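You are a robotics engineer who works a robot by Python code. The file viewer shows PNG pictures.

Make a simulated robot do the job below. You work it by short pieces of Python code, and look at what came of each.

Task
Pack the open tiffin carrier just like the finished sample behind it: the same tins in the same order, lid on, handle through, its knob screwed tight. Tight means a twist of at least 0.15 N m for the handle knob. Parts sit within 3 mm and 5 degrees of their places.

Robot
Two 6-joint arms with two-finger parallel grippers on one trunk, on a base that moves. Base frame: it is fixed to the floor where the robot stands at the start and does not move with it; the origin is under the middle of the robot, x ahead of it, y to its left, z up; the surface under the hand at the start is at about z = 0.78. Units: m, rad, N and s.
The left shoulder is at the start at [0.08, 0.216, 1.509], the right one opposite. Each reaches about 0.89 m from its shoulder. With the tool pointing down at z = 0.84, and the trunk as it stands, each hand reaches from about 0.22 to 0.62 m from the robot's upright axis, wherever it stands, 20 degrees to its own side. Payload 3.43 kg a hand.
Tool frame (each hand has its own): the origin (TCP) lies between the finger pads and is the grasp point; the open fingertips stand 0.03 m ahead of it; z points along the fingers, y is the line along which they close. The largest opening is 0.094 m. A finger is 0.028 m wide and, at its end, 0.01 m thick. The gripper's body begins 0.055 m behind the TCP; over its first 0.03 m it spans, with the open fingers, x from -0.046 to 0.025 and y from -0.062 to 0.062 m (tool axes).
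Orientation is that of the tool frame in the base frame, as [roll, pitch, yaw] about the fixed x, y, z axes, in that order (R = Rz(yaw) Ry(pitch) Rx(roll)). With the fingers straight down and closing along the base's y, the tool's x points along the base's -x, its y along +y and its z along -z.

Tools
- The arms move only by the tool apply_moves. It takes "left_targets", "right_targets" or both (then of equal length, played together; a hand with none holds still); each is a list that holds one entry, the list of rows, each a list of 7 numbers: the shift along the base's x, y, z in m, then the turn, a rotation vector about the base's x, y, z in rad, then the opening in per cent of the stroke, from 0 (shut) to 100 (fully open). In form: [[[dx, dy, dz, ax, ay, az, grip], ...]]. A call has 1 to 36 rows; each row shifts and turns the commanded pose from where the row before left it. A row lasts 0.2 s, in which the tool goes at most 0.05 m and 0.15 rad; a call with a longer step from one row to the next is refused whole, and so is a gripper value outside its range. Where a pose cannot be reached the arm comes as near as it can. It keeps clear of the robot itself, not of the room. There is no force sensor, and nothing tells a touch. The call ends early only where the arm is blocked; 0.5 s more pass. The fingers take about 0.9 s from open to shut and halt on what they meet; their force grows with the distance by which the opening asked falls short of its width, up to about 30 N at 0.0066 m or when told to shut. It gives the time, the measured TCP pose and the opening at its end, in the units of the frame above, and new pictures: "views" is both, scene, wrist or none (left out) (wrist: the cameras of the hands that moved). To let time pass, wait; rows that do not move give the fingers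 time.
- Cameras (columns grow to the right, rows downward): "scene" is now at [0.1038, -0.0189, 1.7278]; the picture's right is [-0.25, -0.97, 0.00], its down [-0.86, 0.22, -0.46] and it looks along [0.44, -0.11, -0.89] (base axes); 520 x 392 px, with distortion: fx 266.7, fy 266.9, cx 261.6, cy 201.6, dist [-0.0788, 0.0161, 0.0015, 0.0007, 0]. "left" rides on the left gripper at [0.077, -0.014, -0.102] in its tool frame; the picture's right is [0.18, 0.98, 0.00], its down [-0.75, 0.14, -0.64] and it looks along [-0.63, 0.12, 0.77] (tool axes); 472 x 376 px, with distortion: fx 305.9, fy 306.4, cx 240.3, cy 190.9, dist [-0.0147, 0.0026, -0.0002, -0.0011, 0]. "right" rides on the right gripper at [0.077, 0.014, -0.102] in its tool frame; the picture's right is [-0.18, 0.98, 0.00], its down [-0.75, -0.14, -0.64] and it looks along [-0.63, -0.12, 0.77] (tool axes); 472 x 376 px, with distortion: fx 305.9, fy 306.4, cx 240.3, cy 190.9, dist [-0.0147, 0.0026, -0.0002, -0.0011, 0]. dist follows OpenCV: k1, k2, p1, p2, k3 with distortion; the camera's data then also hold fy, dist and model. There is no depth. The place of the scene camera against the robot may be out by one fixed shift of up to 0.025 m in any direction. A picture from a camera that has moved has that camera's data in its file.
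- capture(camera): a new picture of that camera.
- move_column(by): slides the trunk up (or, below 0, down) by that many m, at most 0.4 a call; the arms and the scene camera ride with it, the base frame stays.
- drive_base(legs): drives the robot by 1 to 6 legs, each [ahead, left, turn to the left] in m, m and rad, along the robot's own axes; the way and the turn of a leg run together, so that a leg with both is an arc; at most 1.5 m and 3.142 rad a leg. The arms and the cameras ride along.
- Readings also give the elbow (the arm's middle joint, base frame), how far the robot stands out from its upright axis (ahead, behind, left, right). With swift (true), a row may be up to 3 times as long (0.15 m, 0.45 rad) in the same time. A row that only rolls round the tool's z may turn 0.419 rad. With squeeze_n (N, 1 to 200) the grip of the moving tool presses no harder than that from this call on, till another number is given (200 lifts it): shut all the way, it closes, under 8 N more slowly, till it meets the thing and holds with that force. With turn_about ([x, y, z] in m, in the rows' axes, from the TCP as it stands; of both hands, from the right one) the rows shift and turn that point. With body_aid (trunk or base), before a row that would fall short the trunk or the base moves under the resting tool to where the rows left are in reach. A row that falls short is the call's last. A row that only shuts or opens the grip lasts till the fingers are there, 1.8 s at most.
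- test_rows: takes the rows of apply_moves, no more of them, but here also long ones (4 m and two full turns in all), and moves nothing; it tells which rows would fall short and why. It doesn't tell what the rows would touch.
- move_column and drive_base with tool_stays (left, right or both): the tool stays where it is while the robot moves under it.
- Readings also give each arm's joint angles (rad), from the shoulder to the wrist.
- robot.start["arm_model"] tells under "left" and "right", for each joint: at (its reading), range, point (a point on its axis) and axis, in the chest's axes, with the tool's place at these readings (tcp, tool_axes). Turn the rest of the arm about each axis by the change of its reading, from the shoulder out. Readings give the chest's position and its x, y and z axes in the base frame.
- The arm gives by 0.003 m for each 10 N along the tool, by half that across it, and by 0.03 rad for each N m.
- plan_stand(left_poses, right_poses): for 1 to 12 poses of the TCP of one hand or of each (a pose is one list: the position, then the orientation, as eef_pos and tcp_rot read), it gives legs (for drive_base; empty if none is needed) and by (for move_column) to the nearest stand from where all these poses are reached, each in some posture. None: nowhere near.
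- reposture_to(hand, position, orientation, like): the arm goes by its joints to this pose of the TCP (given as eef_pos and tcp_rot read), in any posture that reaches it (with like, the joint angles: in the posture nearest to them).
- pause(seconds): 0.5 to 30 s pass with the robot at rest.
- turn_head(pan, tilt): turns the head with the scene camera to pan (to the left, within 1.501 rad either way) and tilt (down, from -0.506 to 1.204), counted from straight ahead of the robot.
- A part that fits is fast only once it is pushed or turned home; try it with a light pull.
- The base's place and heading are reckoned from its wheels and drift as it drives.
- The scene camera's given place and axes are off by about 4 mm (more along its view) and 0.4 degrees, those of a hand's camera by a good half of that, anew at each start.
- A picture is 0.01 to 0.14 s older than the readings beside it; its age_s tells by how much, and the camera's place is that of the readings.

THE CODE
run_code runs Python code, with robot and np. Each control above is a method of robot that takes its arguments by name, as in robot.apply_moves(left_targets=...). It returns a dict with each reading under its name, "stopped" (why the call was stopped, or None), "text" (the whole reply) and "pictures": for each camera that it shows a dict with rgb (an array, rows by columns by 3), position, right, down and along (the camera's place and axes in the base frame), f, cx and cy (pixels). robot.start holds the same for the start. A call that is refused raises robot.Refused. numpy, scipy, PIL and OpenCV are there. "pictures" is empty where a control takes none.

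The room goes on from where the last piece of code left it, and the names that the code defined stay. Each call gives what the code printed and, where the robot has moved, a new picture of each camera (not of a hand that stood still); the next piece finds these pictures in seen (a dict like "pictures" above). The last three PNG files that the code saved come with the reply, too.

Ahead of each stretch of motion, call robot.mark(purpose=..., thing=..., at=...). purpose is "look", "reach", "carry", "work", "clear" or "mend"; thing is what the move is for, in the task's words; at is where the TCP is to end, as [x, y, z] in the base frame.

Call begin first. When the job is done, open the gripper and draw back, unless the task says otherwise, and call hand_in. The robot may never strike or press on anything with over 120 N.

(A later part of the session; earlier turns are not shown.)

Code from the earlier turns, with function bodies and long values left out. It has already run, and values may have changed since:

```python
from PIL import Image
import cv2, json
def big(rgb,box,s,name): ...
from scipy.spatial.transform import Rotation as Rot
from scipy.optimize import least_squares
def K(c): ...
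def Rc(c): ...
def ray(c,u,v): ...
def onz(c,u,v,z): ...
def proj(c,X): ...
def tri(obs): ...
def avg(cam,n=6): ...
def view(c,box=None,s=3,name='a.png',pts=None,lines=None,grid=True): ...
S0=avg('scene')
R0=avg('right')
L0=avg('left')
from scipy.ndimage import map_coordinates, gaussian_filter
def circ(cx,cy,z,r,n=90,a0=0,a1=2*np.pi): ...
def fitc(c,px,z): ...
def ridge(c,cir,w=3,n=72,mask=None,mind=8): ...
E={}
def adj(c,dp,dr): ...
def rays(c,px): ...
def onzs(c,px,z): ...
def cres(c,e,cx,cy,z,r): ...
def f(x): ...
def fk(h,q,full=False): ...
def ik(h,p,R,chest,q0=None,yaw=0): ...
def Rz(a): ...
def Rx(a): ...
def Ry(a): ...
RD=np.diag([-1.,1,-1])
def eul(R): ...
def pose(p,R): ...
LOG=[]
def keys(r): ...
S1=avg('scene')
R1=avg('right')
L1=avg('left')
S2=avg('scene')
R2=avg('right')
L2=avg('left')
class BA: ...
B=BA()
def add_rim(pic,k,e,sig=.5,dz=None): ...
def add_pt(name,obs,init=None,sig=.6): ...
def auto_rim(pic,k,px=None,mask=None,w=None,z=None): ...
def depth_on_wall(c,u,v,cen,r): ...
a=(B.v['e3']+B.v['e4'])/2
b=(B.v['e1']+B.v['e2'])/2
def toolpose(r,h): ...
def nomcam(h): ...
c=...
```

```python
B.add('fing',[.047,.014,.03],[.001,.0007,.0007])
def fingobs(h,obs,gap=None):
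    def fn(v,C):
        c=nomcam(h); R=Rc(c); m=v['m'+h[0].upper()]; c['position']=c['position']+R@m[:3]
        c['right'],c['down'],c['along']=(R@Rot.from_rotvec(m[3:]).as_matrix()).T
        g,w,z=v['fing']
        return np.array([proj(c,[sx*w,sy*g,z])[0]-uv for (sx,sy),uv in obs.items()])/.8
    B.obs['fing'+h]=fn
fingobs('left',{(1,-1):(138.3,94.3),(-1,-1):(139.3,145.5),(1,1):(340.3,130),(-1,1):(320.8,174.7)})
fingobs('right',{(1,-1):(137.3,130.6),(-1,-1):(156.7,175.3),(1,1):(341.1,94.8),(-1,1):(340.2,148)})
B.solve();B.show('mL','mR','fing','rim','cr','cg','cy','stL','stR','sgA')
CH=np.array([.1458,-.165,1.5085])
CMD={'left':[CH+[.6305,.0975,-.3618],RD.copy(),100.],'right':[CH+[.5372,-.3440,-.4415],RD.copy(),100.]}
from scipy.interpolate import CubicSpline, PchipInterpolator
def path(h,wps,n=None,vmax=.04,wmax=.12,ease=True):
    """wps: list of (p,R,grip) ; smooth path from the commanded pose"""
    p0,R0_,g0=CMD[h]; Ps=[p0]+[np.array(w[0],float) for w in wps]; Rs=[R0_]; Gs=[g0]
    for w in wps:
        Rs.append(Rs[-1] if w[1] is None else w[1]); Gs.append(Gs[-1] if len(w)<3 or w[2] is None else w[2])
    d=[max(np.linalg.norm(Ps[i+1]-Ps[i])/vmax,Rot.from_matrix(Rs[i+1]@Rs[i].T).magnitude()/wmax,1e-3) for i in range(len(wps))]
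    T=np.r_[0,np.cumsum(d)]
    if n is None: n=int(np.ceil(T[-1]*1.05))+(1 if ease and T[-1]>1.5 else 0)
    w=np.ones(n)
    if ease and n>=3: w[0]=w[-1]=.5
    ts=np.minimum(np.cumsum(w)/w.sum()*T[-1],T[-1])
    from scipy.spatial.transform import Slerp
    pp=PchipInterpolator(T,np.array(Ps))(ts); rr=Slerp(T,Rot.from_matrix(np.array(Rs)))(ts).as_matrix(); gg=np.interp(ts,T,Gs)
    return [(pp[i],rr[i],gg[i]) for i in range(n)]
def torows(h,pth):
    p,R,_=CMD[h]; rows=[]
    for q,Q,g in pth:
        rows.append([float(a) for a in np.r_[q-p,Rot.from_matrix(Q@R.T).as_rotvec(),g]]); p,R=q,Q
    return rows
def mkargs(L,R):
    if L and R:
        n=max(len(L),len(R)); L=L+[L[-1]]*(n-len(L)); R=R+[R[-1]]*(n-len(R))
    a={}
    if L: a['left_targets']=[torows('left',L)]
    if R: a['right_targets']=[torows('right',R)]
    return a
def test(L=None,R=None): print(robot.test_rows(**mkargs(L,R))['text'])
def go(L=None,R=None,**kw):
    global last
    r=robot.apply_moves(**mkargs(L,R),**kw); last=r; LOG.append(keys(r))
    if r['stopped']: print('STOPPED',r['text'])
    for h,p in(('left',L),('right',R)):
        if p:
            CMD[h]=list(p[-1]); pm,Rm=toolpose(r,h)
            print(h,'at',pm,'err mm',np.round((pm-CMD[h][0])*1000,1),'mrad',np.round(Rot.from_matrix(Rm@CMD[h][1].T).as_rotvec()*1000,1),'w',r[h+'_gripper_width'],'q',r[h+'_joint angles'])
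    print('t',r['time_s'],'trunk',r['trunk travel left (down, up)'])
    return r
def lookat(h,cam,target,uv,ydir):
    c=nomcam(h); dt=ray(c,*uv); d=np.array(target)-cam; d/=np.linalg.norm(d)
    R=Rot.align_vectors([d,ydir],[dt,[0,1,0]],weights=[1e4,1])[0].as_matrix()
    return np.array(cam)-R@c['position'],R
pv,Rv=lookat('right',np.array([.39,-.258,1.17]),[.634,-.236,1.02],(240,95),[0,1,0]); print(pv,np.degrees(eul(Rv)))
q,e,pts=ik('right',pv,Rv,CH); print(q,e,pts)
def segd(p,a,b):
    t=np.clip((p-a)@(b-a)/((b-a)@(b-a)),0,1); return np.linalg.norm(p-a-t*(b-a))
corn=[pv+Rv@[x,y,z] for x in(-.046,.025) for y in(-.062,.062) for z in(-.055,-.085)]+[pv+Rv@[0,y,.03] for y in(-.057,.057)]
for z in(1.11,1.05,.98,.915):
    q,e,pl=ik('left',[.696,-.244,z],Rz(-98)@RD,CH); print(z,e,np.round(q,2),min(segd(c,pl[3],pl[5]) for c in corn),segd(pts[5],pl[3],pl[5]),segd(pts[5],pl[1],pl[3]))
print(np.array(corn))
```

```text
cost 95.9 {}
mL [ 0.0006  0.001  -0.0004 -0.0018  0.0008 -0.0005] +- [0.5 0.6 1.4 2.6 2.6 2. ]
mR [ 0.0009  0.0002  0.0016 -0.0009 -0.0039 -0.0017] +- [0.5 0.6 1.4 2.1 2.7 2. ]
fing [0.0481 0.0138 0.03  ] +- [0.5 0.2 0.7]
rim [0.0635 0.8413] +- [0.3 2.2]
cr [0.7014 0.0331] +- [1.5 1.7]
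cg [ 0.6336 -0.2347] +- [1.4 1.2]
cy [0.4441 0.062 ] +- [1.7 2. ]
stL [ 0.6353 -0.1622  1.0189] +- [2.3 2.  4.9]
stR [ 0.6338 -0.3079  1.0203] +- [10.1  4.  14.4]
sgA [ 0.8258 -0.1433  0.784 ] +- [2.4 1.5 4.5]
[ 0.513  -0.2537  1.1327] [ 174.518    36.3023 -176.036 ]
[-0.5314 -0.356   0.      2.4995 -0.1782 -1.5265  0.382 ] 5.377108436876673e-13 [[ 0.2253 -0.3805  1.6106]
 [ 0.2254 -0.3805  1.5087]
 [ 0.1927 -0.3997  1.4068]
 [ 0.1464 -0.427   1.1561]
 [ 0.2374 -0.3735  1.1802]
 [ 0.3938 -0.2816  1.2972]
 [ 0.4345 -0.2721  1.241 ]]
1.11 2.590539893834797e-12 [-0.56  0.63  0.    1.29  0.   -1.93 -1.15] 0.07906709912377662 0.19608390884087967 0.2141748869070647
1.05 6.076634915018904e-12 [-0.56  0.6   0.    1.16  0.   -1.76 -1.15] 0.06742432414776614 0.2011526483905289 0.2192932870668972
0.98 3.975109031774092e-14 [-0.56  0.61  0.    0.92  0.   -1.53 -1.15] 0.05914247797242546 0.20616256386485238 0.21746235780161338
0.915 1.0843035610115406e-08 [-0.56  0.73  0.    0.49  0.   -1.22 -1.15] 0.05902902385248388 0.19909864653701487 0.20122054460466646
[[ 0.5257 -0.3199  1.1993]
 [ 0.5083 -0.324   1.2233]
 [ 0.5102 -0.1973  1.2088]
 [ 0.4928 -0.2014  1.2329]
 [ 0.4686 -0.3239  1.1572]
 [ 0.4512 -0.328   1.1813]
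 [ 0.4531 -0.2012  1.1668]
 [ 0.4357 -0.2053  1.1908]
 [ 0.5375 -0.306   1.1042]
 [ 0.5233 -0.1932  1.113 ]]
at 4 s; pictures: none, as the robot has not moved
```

```python
arms=[ik('left',[.696,-.244,z],Rz(-98)@RD,CH)[2] for z in(1.11,1.05,.98,.915)]
def handpts(p,R):
    return [p+R@[x,y,z] for x in(-.046,.025) for y in(-.062,.062) for z in(-.055,-.085)]+[p+R@[x,y,.03] for x in(-.014,.014) for y in(-.058,.058)]+[p+R@[x,y,z] for x in(.06,.1) for y in(-.035,.035) for z in(-.09,-.135)]
for cam in([.39,-.262,1.17],[.40,-.265,1.18],[.40,-.262,1.15]):
  for roll in(-45,-30,-15,0,15,30):
    d=np.array([.634,-.236,1.02])-cam; d/=np.linalg.norm(d)
    yd=Rot.from_rotvec(d*np.radians(roll)).apply([0,1,0])
    p,R=lookat('right',np.array(cam),[.634,-.236,1.02],(240,100),yd); hp=np.array(handpts(p,R))
    q,e,pts=ik('right',p,R,CH)
    print(cam,roll,round(e,3),np.round(q,2),'arm',round(min(segd(c,a[3],a[5]) for c in hp for a in arms)-.04,3),'tin',round(np.hypot(hp[:,0]-.634,hp[:,1]+.235).min()-.064,3),'zmin',hp[:,2].min().round(3))
```

```text
[0.39, -0.262, 1.17] -45 0.0 [-0.86 -0.25  0.    2.38 -0.61 -1.72 -0.1 ] arm 0.026 tin 0.014 zmin 1.068
[0.39, -0.262, 1.17] -30 0.0 [-0.75 -0.27  0.    2.43 -0.46 -1.69  0.06] arm 0.013 tin 0.024 zmin 1.079
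[0.39, -0.262, 1.17] -15 0.0 [-0.63 -0.31  0.    2.47 -0.31 -1.62  0.21] arm 0.013 tin 0.036 zmin 1.091
[0.39, -0.262, 1.17] 0 0.0 [-0.5  -0.36  0.    2.5  -0.14 -1.53  0.35] arm 0.021 tin 0.046 zmin 1.094
[0.39, -0.262, 1.17] 15 0.0 [-0.37 -0.42  0.    2.51  0.02 -1.41  0.48] arm 0.037 tin 0.035 zmin 1.08
[0.39, -0.262, 1.17] 30 0.0 [-0.25 -0.48  0.    2.5   0.19 -1.28  0.58] arm 0.033 tin 0.025 zmin 1.067
[0.4, -0.265, 1.18] -45 0.0 [-0.8  -0.21  0.    2.38 -0.55 -1.76 -0.17] arm 0.018 tin 0.007 zmin 1.074
[0.4, -0.265, 1.18] -30 0.0 [-0.69 -0.23  0.    2.43 -0.4  -1.74 -0.01] arm 0.007 tin 0.018 zmin 1.085
[0.4, -0.265, 1.18] -15 0.0 [-0.57 -0.26  0.    2.47 -0.25 -1.69  0.15] arm 0.007 tin 0.031 zmin 1.096
[0.4, -0.265, 1.18] 0 0.0 [-0.45 -0.3   0.    2.49 -0.08 -1.62  0.31] arm 0.017 tin 0.039 zmin 1.097
[0.4, -0.265, 1.18] 15 0.0 [-0.33 -0.36  0.    2.5   0.07 -1.51  0.44] arm 0.03 tin 0.028 zmin 1.084
[0.4, -0.265, 1.18] 30 0.0 [-0.21 -0.42  0.    2.49  0.23 -1.39  0.56] arm 0.027 tin 0.017 zmin 1.071
[0.4, -0.262, 1.15] -45 0.0 [-0.84 -0.27  0.    2.32 -0.63 -1.62 -0.07] arm 0.035 tin 0.003 zmin 1.053
[0.4, -0.262, 1.15] -30 0.0 [-0.74 -0.29  0.    2.38 -0.48 -1.58  0.08] arm 0.018 tin 0.014 zmin 1.064
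[0.4, -0.262, 1.15] -15 0.0 [-0.62 -0.33  0.    2.42 -0.32 -1.51  0.22] arm 0.016 tin 0.026 zmin 1.076
[0.4, -0.262, 1.15] 0 0.0 [-0.49 -0.37  0.    2.44 -0.15 -1.41  0.34] arm 0.018 tin 0.035 zmin 1.079
[0.4, -0.262, 1.15] 15 0.0 [-0.36 -0.43  0.    2.45  0.02 -1.3   0.45] arm 0.035 tin 0.025 zmin 1.065
[0.4, -0.262, 1.15] 30 0.0 [-0.24 -0.48  0.    2.43  0.2  -1.18  0.54] arm 0.033 tin 0.015 zmin 1.052
at 4 s; pictures: none, as the robot has not moved
```

```python
cam=np.array([.388,-.262,1.17]); tg=np.array([.634,-.236,1.02]); d=(tg-cam)/np.linalg.norm(tg-cam)
pv,Rv=lookat('right',cam,tg,(240,100),Rot.from_rotvec(d*np.radians(15)).apply([0,1,0]))
def e2(a): return np.array([np.cos(np.radians(a)),np.sin(np.radians(a))])
aR=-19.8+90-8; RP=.0624
pinch=B.v['cr']+RP*e2(aR); Rred=Rz(aR-90)@RD
Lp=path('left',[([pinch[0]+.008,pinch[1]-.02,1.01],Rz(-22)@RD,40),([*pinch,.925],Rred,26)],n=11)
Rp=path('right',[(pv,Rv,100)],n=11)
test(Lp,Rp); print(pinch,pv)
```

```text
every row is in reach
[0.7305 0.0883] [ 0.5099 -0.2634  1.129 ]
at 4 s; pictures: scene
```

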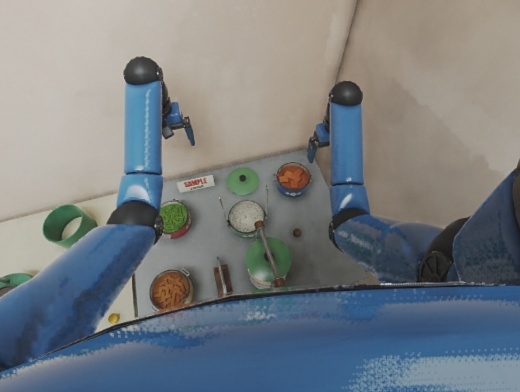

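```python
robot.mark(purpose='reach',thing='red tin',at=[float(pinch[0]),float(pinch[1]),.856])
go(Lp,Rp)
S3=avg('scene');R3=avg('right');L3=avg('left')
B.pic('L3',L3,'L');B.pic('R3',R3,'R');B.pic('S3',S3,'S')
view(B.cam('L3'),None,2,'a.png',lines=[circ(*B.v['cr'],B.v['rim'][1],B.v['rim'][0])])
view(B.cam('R3'),(100,0,400,230),4,'b.png',pts=[B.v['stL'],B.v['stR']])
```

```text
left at [0.7309 0.0875 0.9249] err mm [ 0.4 -0.8 -0.1] mrad [-4.1  2.1 -3.4] w 0.0293 q [0.077, 0.466, 0.0, 0.997, 0.002, -1.466, -0.564]
right at [ 0.5091 -0.2626  1.1298] err mm [-0.8  0.8  0.8] mrad [ 0.6 -1.4 -0.6] w 0.0938 q [-0.389, -0.428, 0.0, 2.517, 0.01, -1.403, 0.489]
t 7.5 trunk [-0.84, 0.0]
at 8 s; pictures: scene, right, left, a.png, b.png
```

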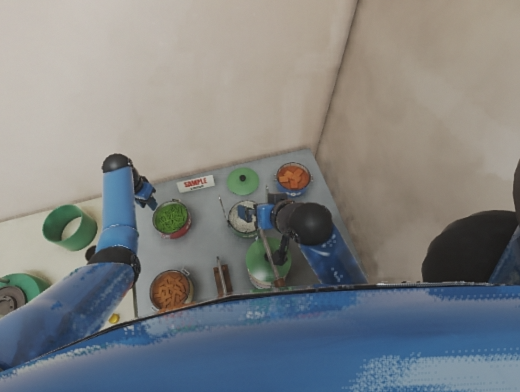

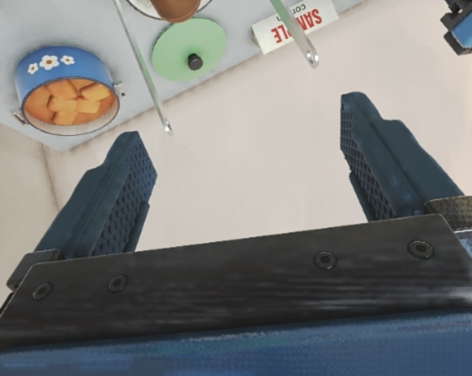

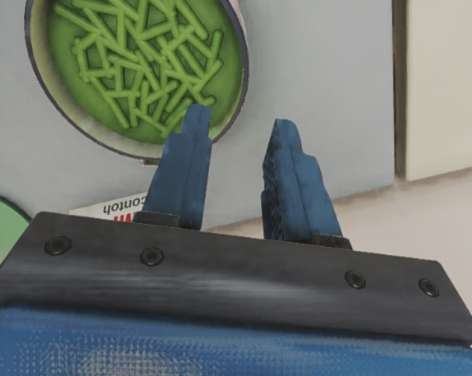

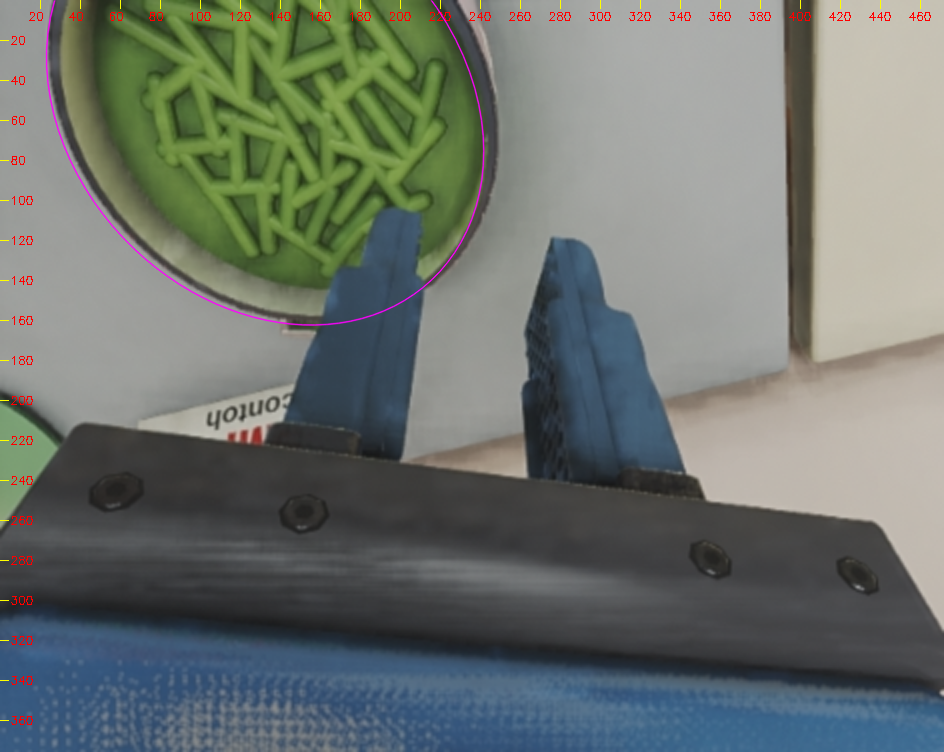

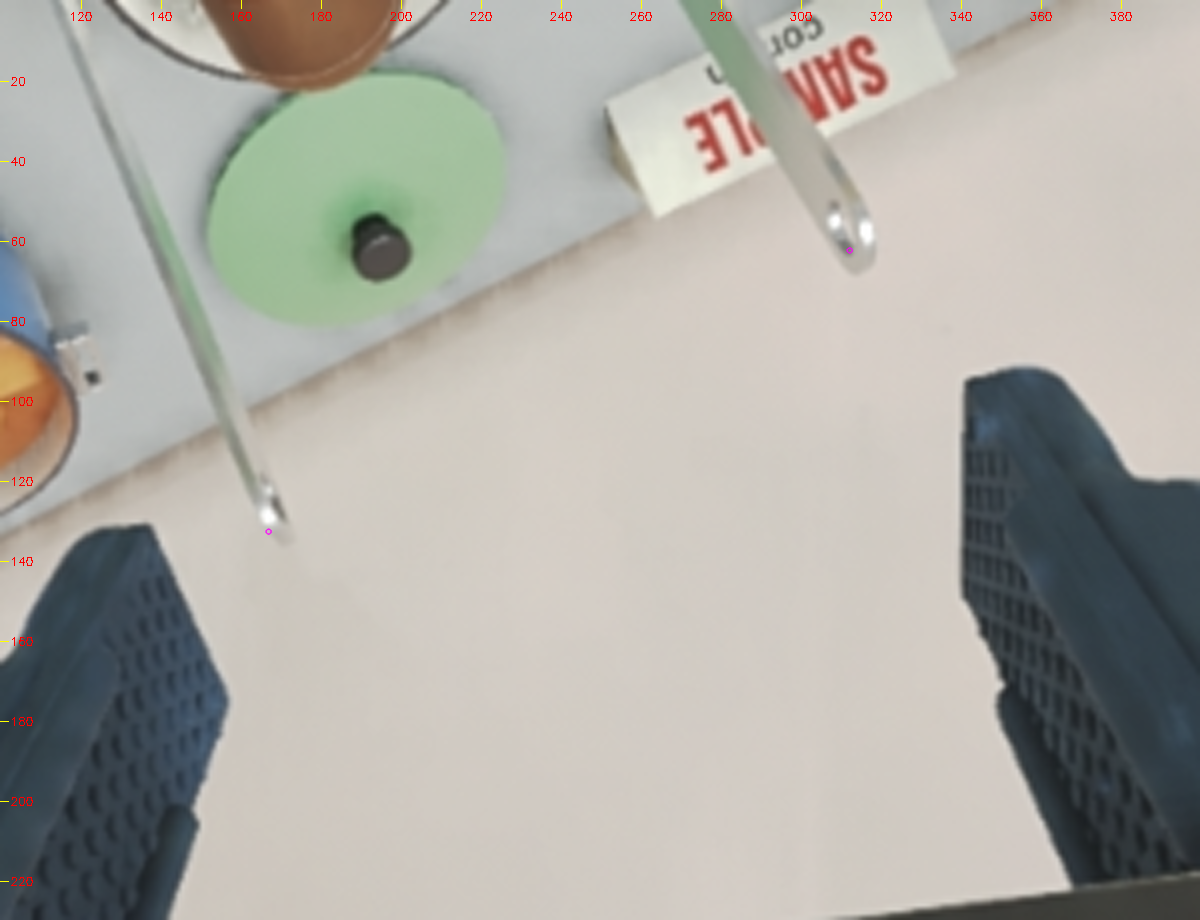

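```python
add_rim('L3','r',auto_rim('L3','r',[(27,20),(57,105),(110,152),(150,161),(235,115),(246,60),(222,3)],mask=lambda u,v:not(158<u<216 and v>100),w=5),sig=.8)
add_rim('R3','b',auto_rim('R3','b',[(21,108),(75,77),(119,105),(70,135)]))
add_rim('S3','r',auto_rim('S3','r'))
add_pt('sgA',dict(R3=(251.3,26)));add_pt('sgD',dict(R3=(263.5,54.2)));add_pt('sgC',dict(R3=(338.8,18.7)))
add_pt('sgB',dict(L3=(148.5,191.3))) if False else None
add_pt('lidk',dict(R3=(195.3,63.3)),sig=.8)
B.solve();B.show('mL','mR','fing','rim','cr','cg','cy','stL','stR','sgA','pL3','pR3')
view(B.cam('L3'),(100,90,260,230),6,'a.png',pts=[B.v['e3'],B.v['e4'],B.v['sgA'],B.v['sgB']],lines=[circ(*B.v['cr'],B.v['rim'][1],B.v['rim'][0])])
view(B.cam('R3'),(285,25,335,80),16,'b.png');view(B.cam('R3'),(140,90,190,145),16,'c.png')
```

```text
cost 107.8 {}
mL [ 0.0003  0.001  -0.0007 -0.0025  0.0029 -0.0003] +- [0.5 0.6 1.2 2.6 2.5 1.8]
mR [ 0.0009  0.0006  0.001   0.0002 -0.0043 -0.001 ] +- [0.4 0.5 1.2 1.8 2.3 1.7]
fing [0.0483 0.0138 0.0298] +- [0.4 0.2 0.7]
rim [0.0637 0.8412] +- [0.2 1.4]
cr [0.7009 0.0354] +- [1.2 0.9]
cg [ 0.6332 -0.2332] +- [1.1 0.9]
cy [0.4427 0.0641] +- [1.4 1.4]
stL [ 0.6346 -0.1608  1.0196] +- [2.2 1.8 4.8]
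stR [ 0.6335 -0.3069  1.0207] +- [10.1  3.9 14.4]
sgA [ 0.8256 -0.1413  0.7844] +- [1.7 1.  2.5]
pL3 [ 0.0011 -0.0016 -0.0005 -0.0002 -0.0003  0.    ] +- [0.9 1.1 0.8 1.2 1.2 1.2]
pR3 [-0.0008  0.0002 -0.0006  0.0005  0.0007  0.    ] +- [0.9 0.8 0.9 1.1 1.2 1.1]
at 8 s; pictures: a.png, b.png, c.png
```

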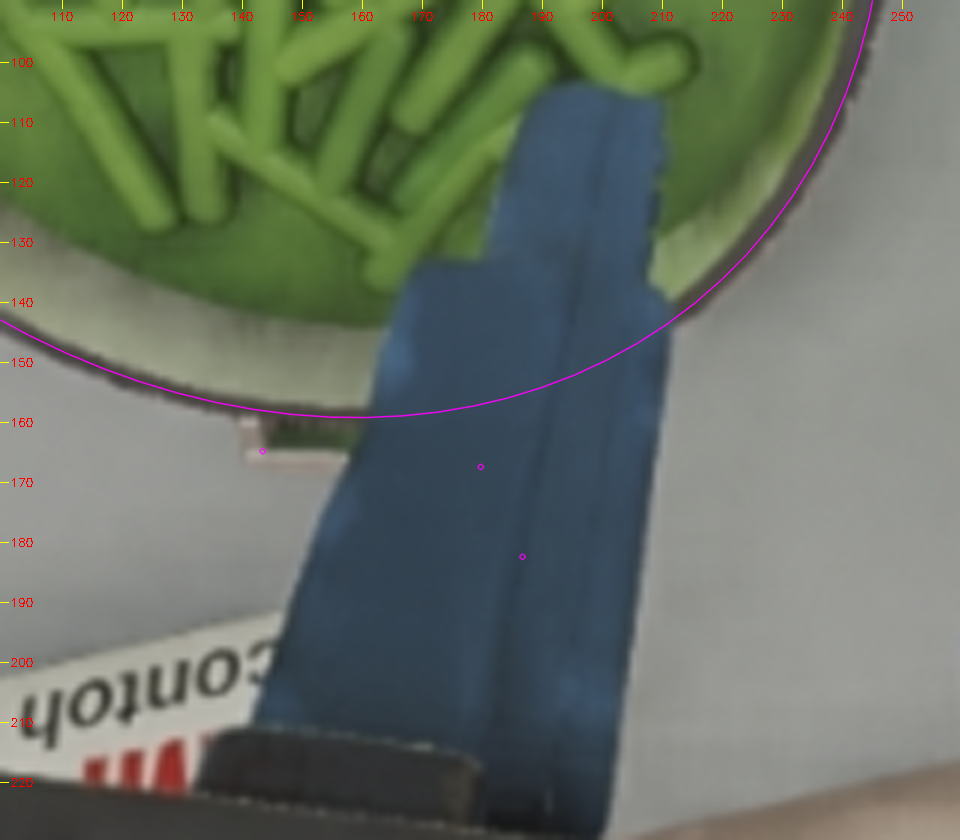

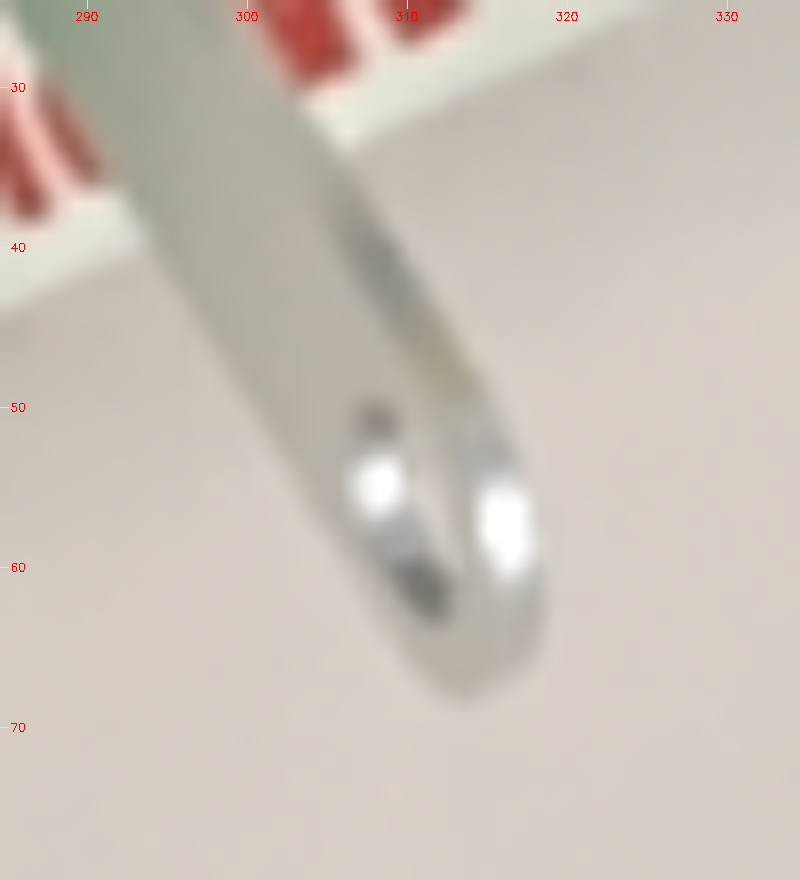

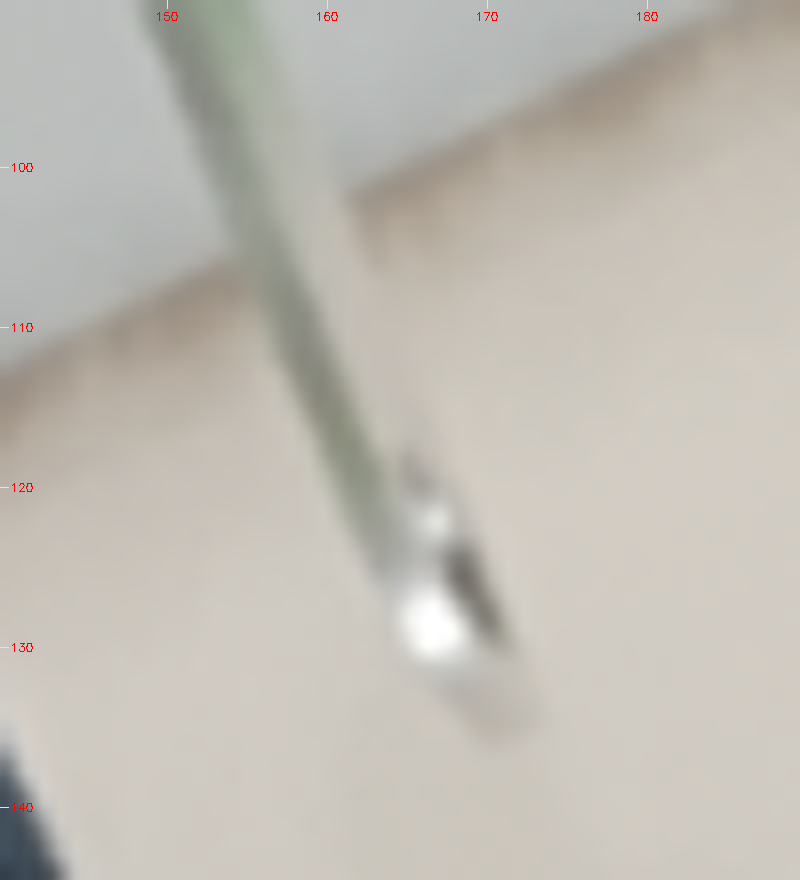

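```python
def toolcam(h,c0=None):
    c=B.fix(nomcam(h),h[0].upper())
    if c0 is not None: c['rgb']=c0['rgb']
    return c
def cmdcam(h,c0,pose=None):
    c=toolcam(h,c0); p,R=(pose or CMD[h])[:2]; c['position']=p+R@c['position']
    for a in('right','down','along'): c[a]=R@c[a]
    return c
eL3=auto_rim('L3','r',mask=lambda u,v:not(158<u<216 and v>100),w=5)
c=cmdcam('left',L3)
for z in(.839,.841,.843): print(np.array(fitc(c,eL3,z)), onz(c,140.3,167.5,z-.01))
c=B.fix(L3,'L')
for z in(.839,.841,.843): print(np.array(fitc(c,eL3,z)))
print(toolpose(last,'left'), L3['position'], last['pictures'].keys() if last['pictures'] else None)
q=last['left_joint angles']; print(fk('left',q)[0]+CH, Rot.from_matrix(fk('left',q)[1]@CMD['left'][1].T).as_rotvec(),last['chest position'])
q=last['right_joint angles']; print(fk('right',q)[0]+CH,CMD['right'][0], Rot.from_matrix(fk('right',q)[1]@CMD['right'][1].T).as_rotvec())
B.show('e1','e2','e3','e4')
```

```text
[0.6997 0.0357 0.839  0.0646] [ 0.77   -0.0064  0.829 ]
[0.6993 0.0365 0.841  0.0639] [ 0.7689 -0.0053  0.831 ]
[0.6988 0.0373 0.843  0.0633] [ 0.7677 -0.0041  0.833 ]
[0.7002 0.036  0.839  0.0647]
[0.6997 0.0368 0.841  0.064 ]
[0.6993 0.0376 0.843  0.0633]
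(array([0.7309, 0.0875, 0.9249]), array([[-0.883 ,  0.4694, -0.0022],
       [ 0.4694,  0.883 , -0.0041],
       [ 0.    , -0.0046, -1.    ]])) [0.6575 0.1124 1.0271] None
[0.731  0.0893 0.9257] [-0.0022  0.0026 -0.0016] [0.1455, -0.1645, 1.5086]
[ 0.509  -0.2621  1.1302] [ 0.5099 -0.2634  1.129 ] [ 0.0017 -0.0045 -0.0011]
e1 [0.6225 0.0482 0.8294] +- [1.3 1.1 3.2]
e2 [0.6324 0.0764 0.832 ] +- [1.3 1.2 3.2]
e3 [ 0.7695 -0.0038  0.8292] +- [1.5 1.1 2.7]
e4 [0.7781 0.0242 0.8328] +- [1.5 1.1 2.6]
at 8 s; pictures: none, as the robot has not moved
```

```python
pinch=np.array([.6992,.0366])+RP*e2(aR)
robot.mark(purpose='reach',thing='red tin',at=[float(pinch[0]),float(pinch[1]),.8555])
Lp=path('left',[([*pinch,.89],None,16),([*pinch,.8555],None,14)],n=4)
Lp+=[(Lp[-1][0],Lp[-1][1],0.)]
go(Lp)
L4=avg('left'); S4=avg('scene')
c=cmdcam('left',L4)
view(c,None,2,'a.png',lines=[circ(.6992,.0366,.8415,.0637)])
view(S4,(120,170,220,260),9,'b.png')
```

```text
left at [0.7293 0.0924 0.8559] err mm [1.  0.6 0.4] mrad [ 0.9 -1.6 -4.4] w 0.0044 q [0.082, 0.581, 0.0, 0.565, -0.002, -1.143, -0.571]
t 9.4 trunk [-0.84, 0.0]
at 9 s; pictures: scene, left, a.png, b.png
```

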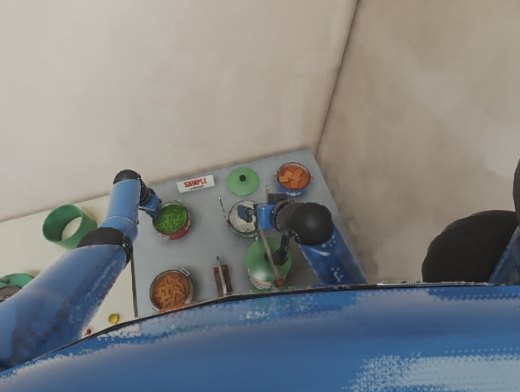

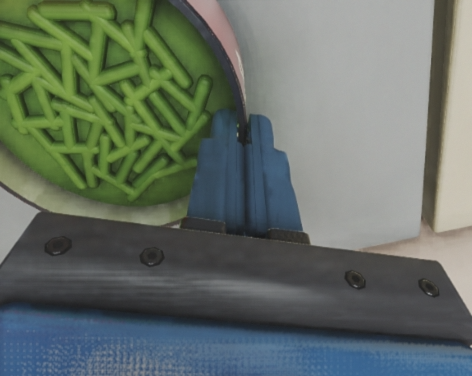

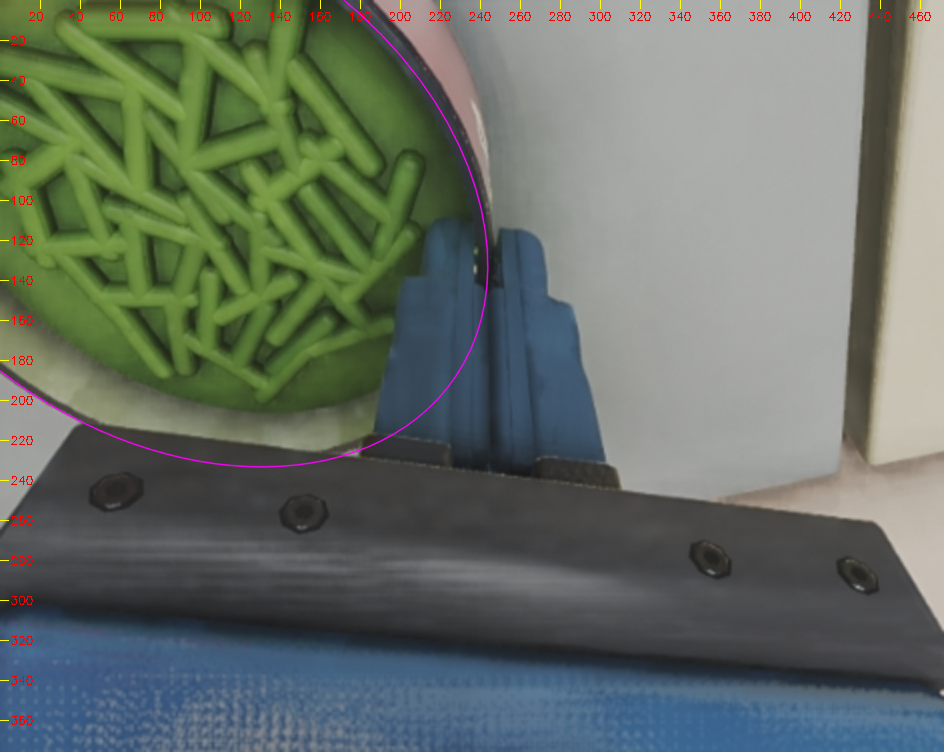

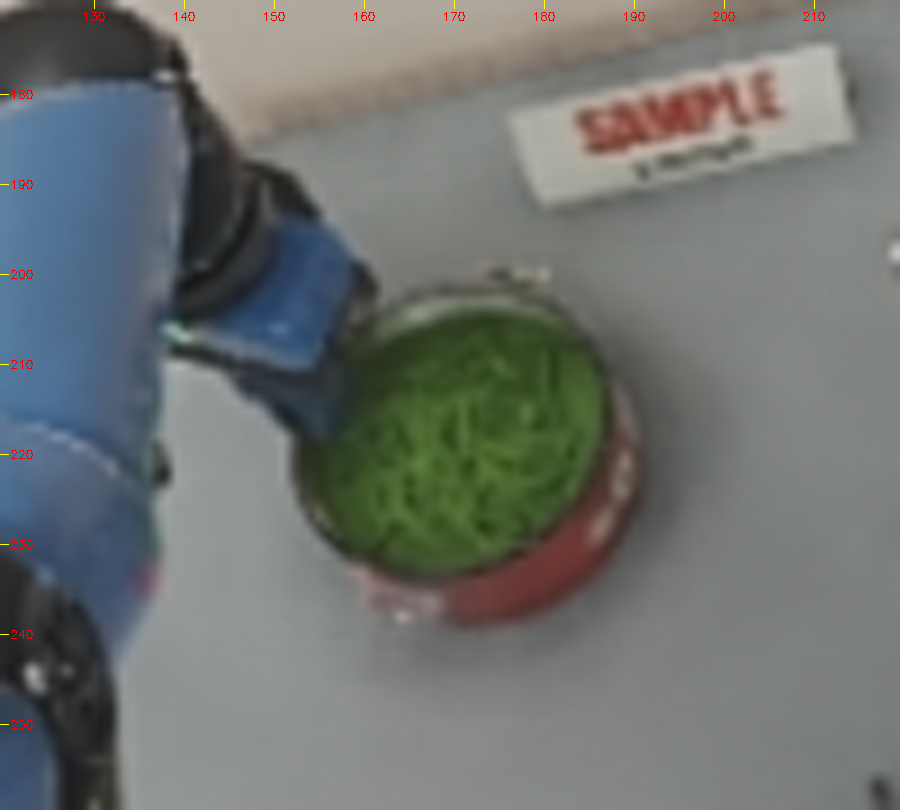

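```python
B.add('car',[0.,.0722,.003,.0115,1.009],[.1,.003,.001,.002,.02])  # yaw, mid radius, thickness, half width, hole z
def spt(v,s,a,o,z):
    yaw,rs,t,w,zh=v['car']; z=np.atleast_1d(z); a=np.broadcast_to(a,z.shape)
    P=np.c_[a,np.full(len(z),s*(rs+o*t/2)),z]@Rz(np.degrees(yaw)).T; return P+[*v['cg'],0]
def straplines(v=None):
    v=v or B.v; yaw,rs,t,w,zh=v['car']; th=np.linspace(0,np.pi,20); out=[]
    for s in(1,-1):
        for o in(1,-1):
            out.append(spt(v,s,np.r_[w,w*np.cos(th),-w],o,np.r_[.805,zh+w*np.sin(th),.805]))
            out.append(spt(v,s,.0062*np.cos(2*th),o,zh+.0062*np.sin(2*th)))
    return out
def holeobs(pic,s,o,uv,sig=.5): B.obs[f'hole{pic}{s}']=lambda v,C:(proj(C[pic],spt(v,s,0,o,v['car'][4]))[0]-uv)/sig
holeobs('L1',1,1,(117.9,51));holeobs('R3',1,-1,(310.1,56.5));holeobs('R3',-1,-1,(168,123.5),.7)
def lineobs(name,pic,fn,px,sig=.5):
    px=np.array(px,float); sg=sig*max(1,np.sqrt(len(px)/4))
    def f(v,C):
        a,b=fn(v); c=C[pic]; n=np.cross(a-c['position'],b-c['position']); n/=np.linalg.norm(n)
        d=rays(c,px); return (d@n)*c['f']/np.linalg.norm((Rc(c).T@n)[:2])/sg
    B.obs[name]=f
def edgeobs(pic,s,a,o,px,sig=.5): lineobs(f'edge{pic}{s}{a}{o}',pic,lambda v:spt(v,s,a*v['car'][3],o,[.8,1.0]),px,sig)
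B.obs['stLtie']=lambda v,C:(v['stL']-spt(v,1,0,0,v['car'][4]+v['car'][3])[0])/.002
B.obs['stRtie']=lambda v,C:(v['stR']-spt(v,-1,0,0,v['car'][4]+v['car'][3])[0])/.002
add_pt('e3',dict(L3=(140.3,167.5)),sig=1)
B.solve();B.show('car','cg')
view(B.cam('R3'),(105,0,325,145),5,'a.png',lines=straplines())
view(B.cam('L1'),(90,0,190,80),9,'b.png',lines=straplines())
view(B.cam('R0'),(270,70,472,235),5,'c.png',lines=straplines())
```

```text
cost 111.5 {'e3L0': 2.0}
car [-0.0134  0.073   0.003   0.0109  1.0122] +- [7.  0.4 0.7 1.7 1.2]
cg [ 0.633  -0.2325] +- [1.1 0.8]
at 9 s; pictures: a.png, b.png, c.png
```

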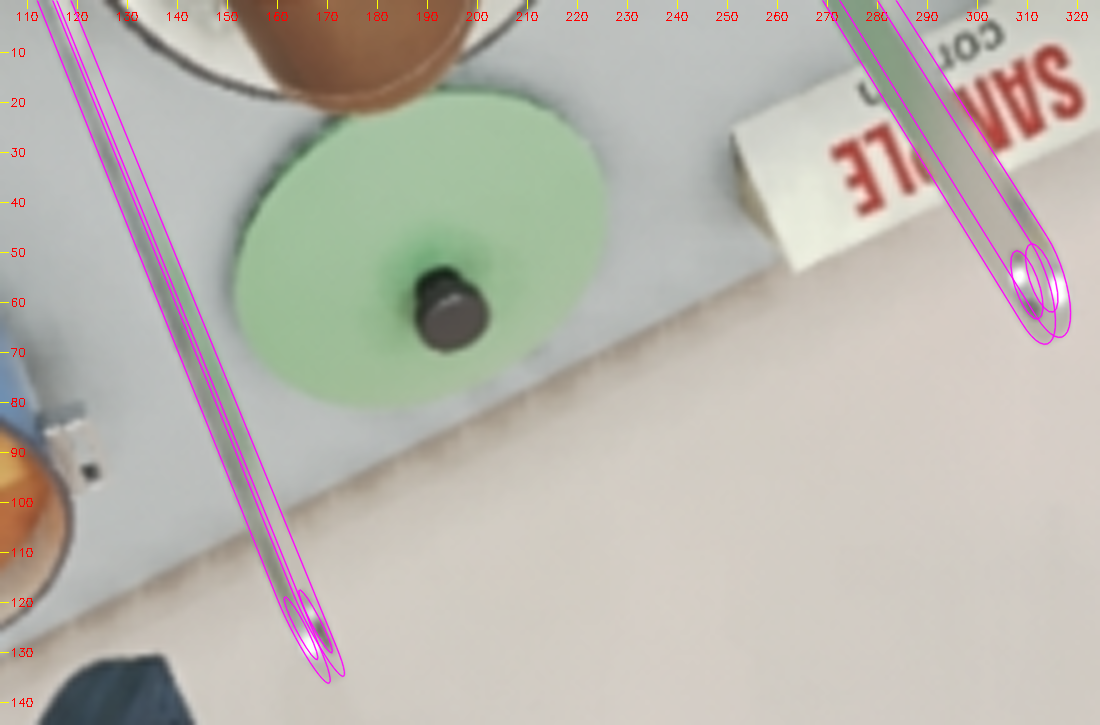

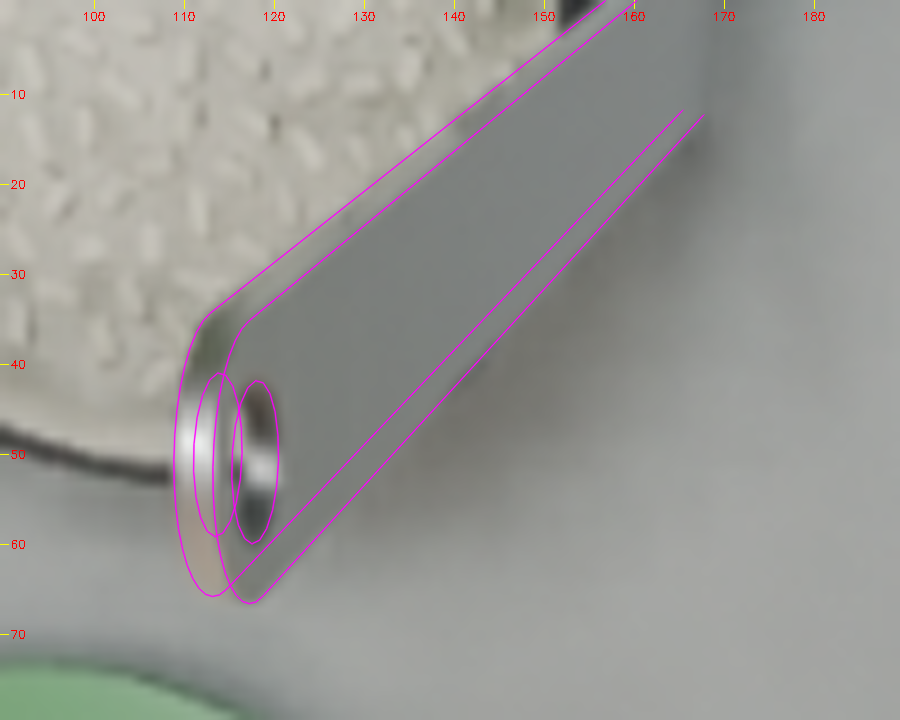

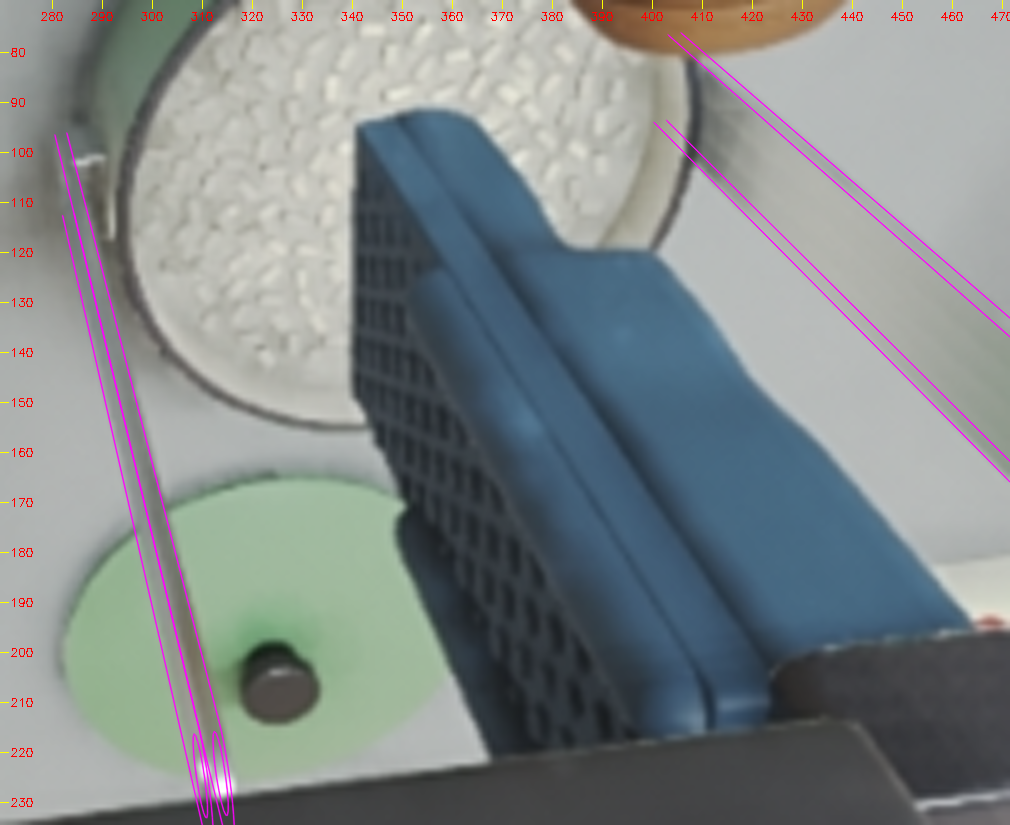

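```python
def edges_along(c,P,w=2,mask=None,ming=3,sm=.6):
    g=gaussian_filter(c['rgb'].astype(float),(sm,sm,0)); pp=proj(c,P); out=[]; H,W=g.shape[:2]
    for i,p in enumerate(pp):
        if not(3<p[0]<W-4 and 3<p[1]<H-4) or (mask and not mask(*p)): continue
        t=pp[min(i+1,len(pp)-1)]-pp[max(i-1,0)]; t/=np.linalg.norm(t); nr=np.array([t[1],-t[0]])
        s=np.arange(-w,w+.01,.1)
        v=np.mean([[map_coordinates(g[...,k],[(p+j*t+s[:,None]*nr)[:,1],(p+j*t+s[:,None]*nr)[:,0]],order=3,mode='nearest') for k in range(3)] for j in(-1,0,1)],0)
        d=np.linalg.norm(np.gradient(v,.1,axis=1),axis=0); k=d.argmax()
        if 1<k<len(s)-2 and d[k]>ming: out.append(p+s[k]*nr)
    return np.array(out)
def silh(pic,s,zs,mask=None,which=(0,1),w=2):
    c=B.cam(pic); cand=[(a,o) for a in(1,-1) for o in(1,-1)]
    m=spt(B.v,s,0,0,[zs[0],zs[1]]); n=np.cross(m[0]-c['position'],m[1]-c['position'])
    val=[(lambda X:X@n/np.linalg.norm(X))(spt(B.v,s,a*B.v['car'][3],o,np.mean(zs))[0]-c['position']) for a,o in cand]
    for j in which:
        a,o=cand[[np.argmin(val),np.argmax(val)][j]]
        e=edges_along(c,spt(B.v,s,a*B.v['car'][3],o,np.linspace(*zs,12)),w=w,mask=mask); print(pic,s,a,o,len(e))
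        if len(e)>3: edgeobs(pic,s,a,o,e)
silh('R3',1,(.95,1.005));silh('R3',-1,(.90,.97));silh('L1',1,(.86,1.0));silh('R0',1,(.86,.93),w=2.5);silh('R0',-1,(.88,1.0),w=2.5);silh('R1',-1,(.82,.9),w=3)
B.solve();B.show('car','cg','rim','pR3')
view(B.cam('R1'),(400,40,472,150),8,'b.png',lines=straplines())
view(B.cam('R0'),(270,70,472,235),5,'c.png',lines=straplines())
```

```text
R3 1 -1 1 9
R3 1 1 -1 10
R3 -1 1 -1 12
R3 -1 -1 1 12
L1 1 1 1 12
L1 1 -1 -1 10
R0 1 -1 1 12
R0 1 1 -1 12
R0 -1 -1 -1 11
R0 -1 1 1 12
R1 -1 -1 -1 10
R1 -1 1 1 11
cost 138.1 {'e3L0': 2.0, 'edgeR1-1-1-1': 1.4}
car [-0.0103  0.0729  0.003   0.0109  1.0121] +- [4.1 0.2 0.2 0.2 1.2]
cg [ 0.6331 -0.2325] +- [1.1 0.7]
rim [0.0637 0.8413] +- [0.2 1.4]
pR3 [-0.0005 -0.0001 -0.0009  0.0006  0.0008 -0.    ] +- [0.8 0.7 0.8 1.1 1.2 1.1]
at 9 s; pictures: b.png, c.png
```

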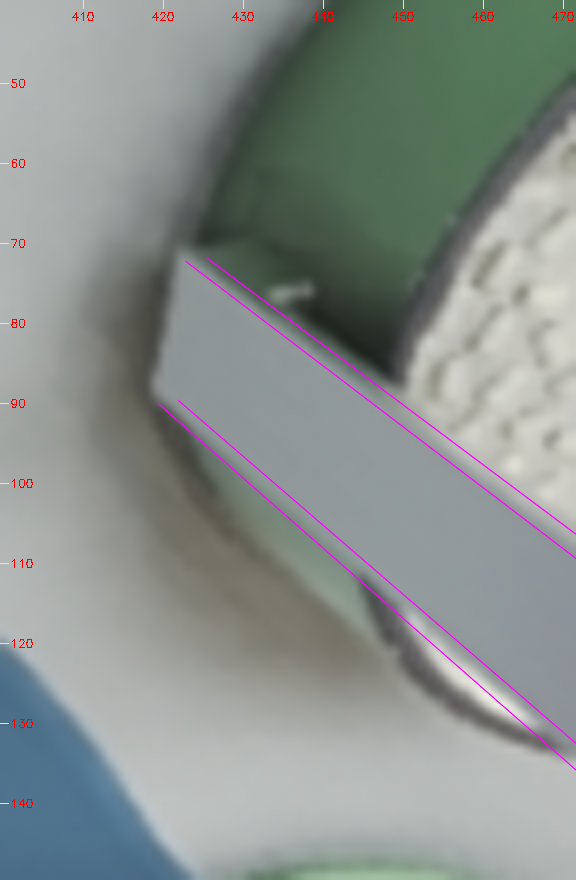

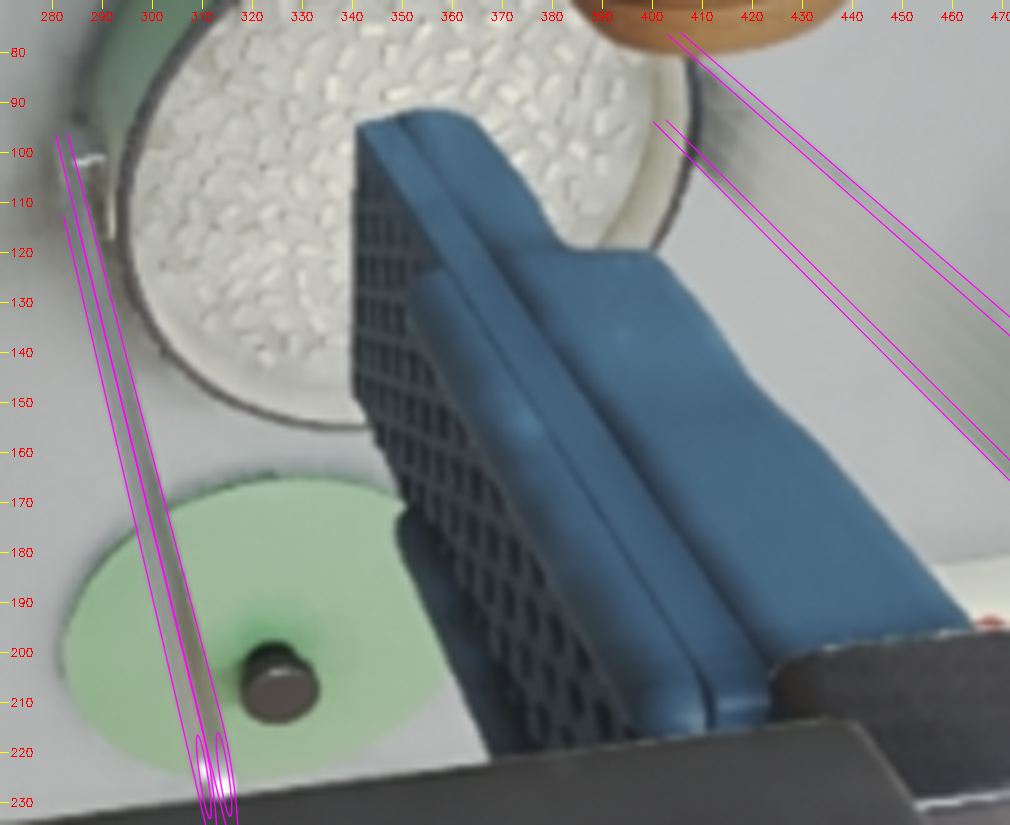

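```python
robot.mark(purpose='carry',thing='red tin',at=[.695,-.242,.916])
p=CMD['left'][0]
Lp=path('left',[(p+[0,0,.03],None),(p+[0,-.01,.10],Rz(aR-90-5)@RD)],n=5)
go(Lp)
L5=avg('left')
Image.fromarray(cv2.resize(np.hstack([L4['rgb'][:240,:320],L5['rgb'][:240,:320]]),None,fx=2,fy=2,interpolation=cv2.INTER_CUBIC)).save('a.png')
def flow(a,b,mask):
    ga,gb=[cv2.cvtColor(x['rgb'],cv2.COLOR_RGB2GRAY) for x in(a,b)]
    ga,gb=[cv2.normalize(cv2.GaussianBlur(g.astype(np.float32),(0,0),1)-cv2.GaussianBlur(g.astype(np.float32),(0,0),6),None,0,255,cv2.NORM_MINMAX).astype(np.uint8) for g in(ga,gb)]
    p0=cv2.goodFeaturesToTrack(ga,60,.05,10,mask=mask); p1,st,_=cv2.calcOpticalFlowPyrLK(ga,gb,p0,None,winSize=(21,21))
    return p0[st[:,0]==1,0],p1[st[:,0]==1,0]
m=np.zeros((376,472),np.uint8); m[10:185,10:185]=255
a,b=flow(L4,L5,m); print(np.median(b-a,0),np.std(b-a,0))
```

```text
left at [0.7282 0.0812 0.9565] err mm [-0.1 -0.6  1. ] mrad [ 8.5 -0.7  1.9] w 0.0044 q [0.059, 0.428, 0.0, 1.157, -0.007, -1.583, -0.628]
t 10.8 trunk [-0.84, 0.0]
[ 0.8213 -0.1456] [0.563  0.2351]
at 11 s; pictures: scene, left, a.png
```

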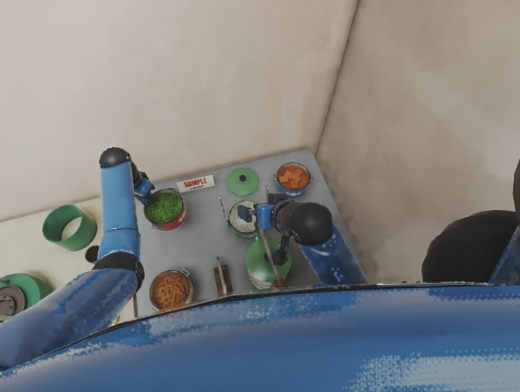

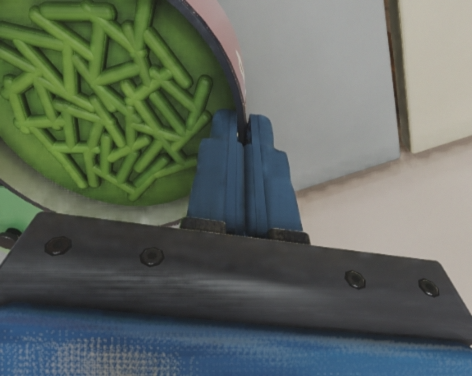

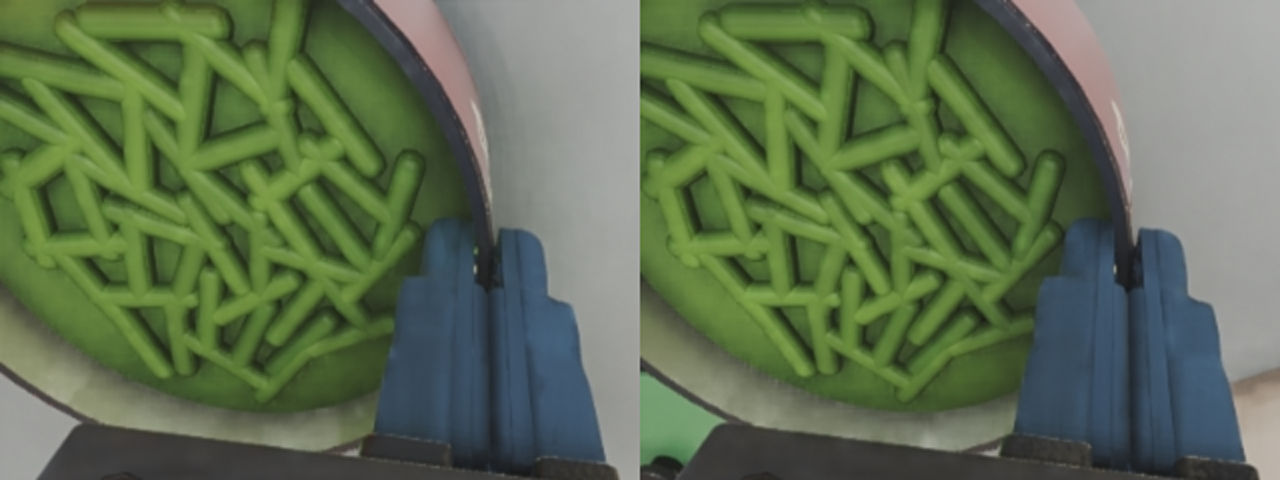

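```python
aC=-8.6; cgx=B.v['cg'].copy(); pc=cgx+RP*e2(aC)
def tang(a,mr): # lift the tin's free side by mr milliradians
    return Rot.from_rotvec(np.r_[e2(a+90),0]*mr/1000).as_matrix()
Rc_=tang(aC,10)@Rz(aC-90)@RD
Lp=path('left',[([.745,.01,1.09],Rz(35-90)@RD),([.735,-.08,1.12],Rz(15-90)@RD),([.703,-.215,1.12],Rz(-6-90)@RD),([*pc,1.10],Rc_),([*pc,1.062],Rc_)],vmax=.035,wmax=.10)
print(len(Lp)); 
for p,R,g in Lp:
    cen=p+R@[0,-RP,.0755]; print(np.round(p,3),np.round(cen,3),round(np.hypot(*(cen[:2]-B.v['stL'][:2]))-.0645,3))
test(Lp)
```

```text
16
[0.732 0.076 0.975] [0.696 0.025 0.9  ] 0.131
[0.737 0.064 1.011] [0.697 0.016 0.936] 0.122
[0.741 0.049 1.043] [0.697 0.004 0.968] 0.111
[0.744 0.032 1.069] [ 0.697 -0.009  0.993] 0.099
[0.745 0.014 1.087] [ 0.695 -0.023  1.012] 0.086
[ 0.744 -0.006  1.099] [ 0.691 -0.038  1.024] 0.07
[ 0.742 -0.028  1.11 ] [ 0.686 -0.055  1.034] 0.052
[ 0.739 -0.054  1.117] [ 0.68  -0.075  1.042] 0.032
[ 0.735 -0.08   1.12 ] [ 0.675 -0.096  1.045] 0.011
[ 0.73 -0.11  1.12] [ 0.668 -0.121  1.045] -0.012
[ 0.722 -0.143  1.12 ] [ 0.66  -0.149  1.045] -0.036
[ 0.714 -0.176  1.12 ] [ 0.651 -0.177  1.045] -0.04
[ 0.705 -0.207  1.12 ] [ 0.643 -0.202  1.045] -0.021
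[ 0.696 -0.238  1.108] [ 0.634 -0.229  1.033] 0.005
[ 0.695 -0.242  1.08 ] [ 0.632 -0.232  1.006] 0.008
[ 0.695 -0.242  1.062] [ 0.632 -0.232  0.987] 0.008
every row is in reach
at 11 s; pictures: scene
```

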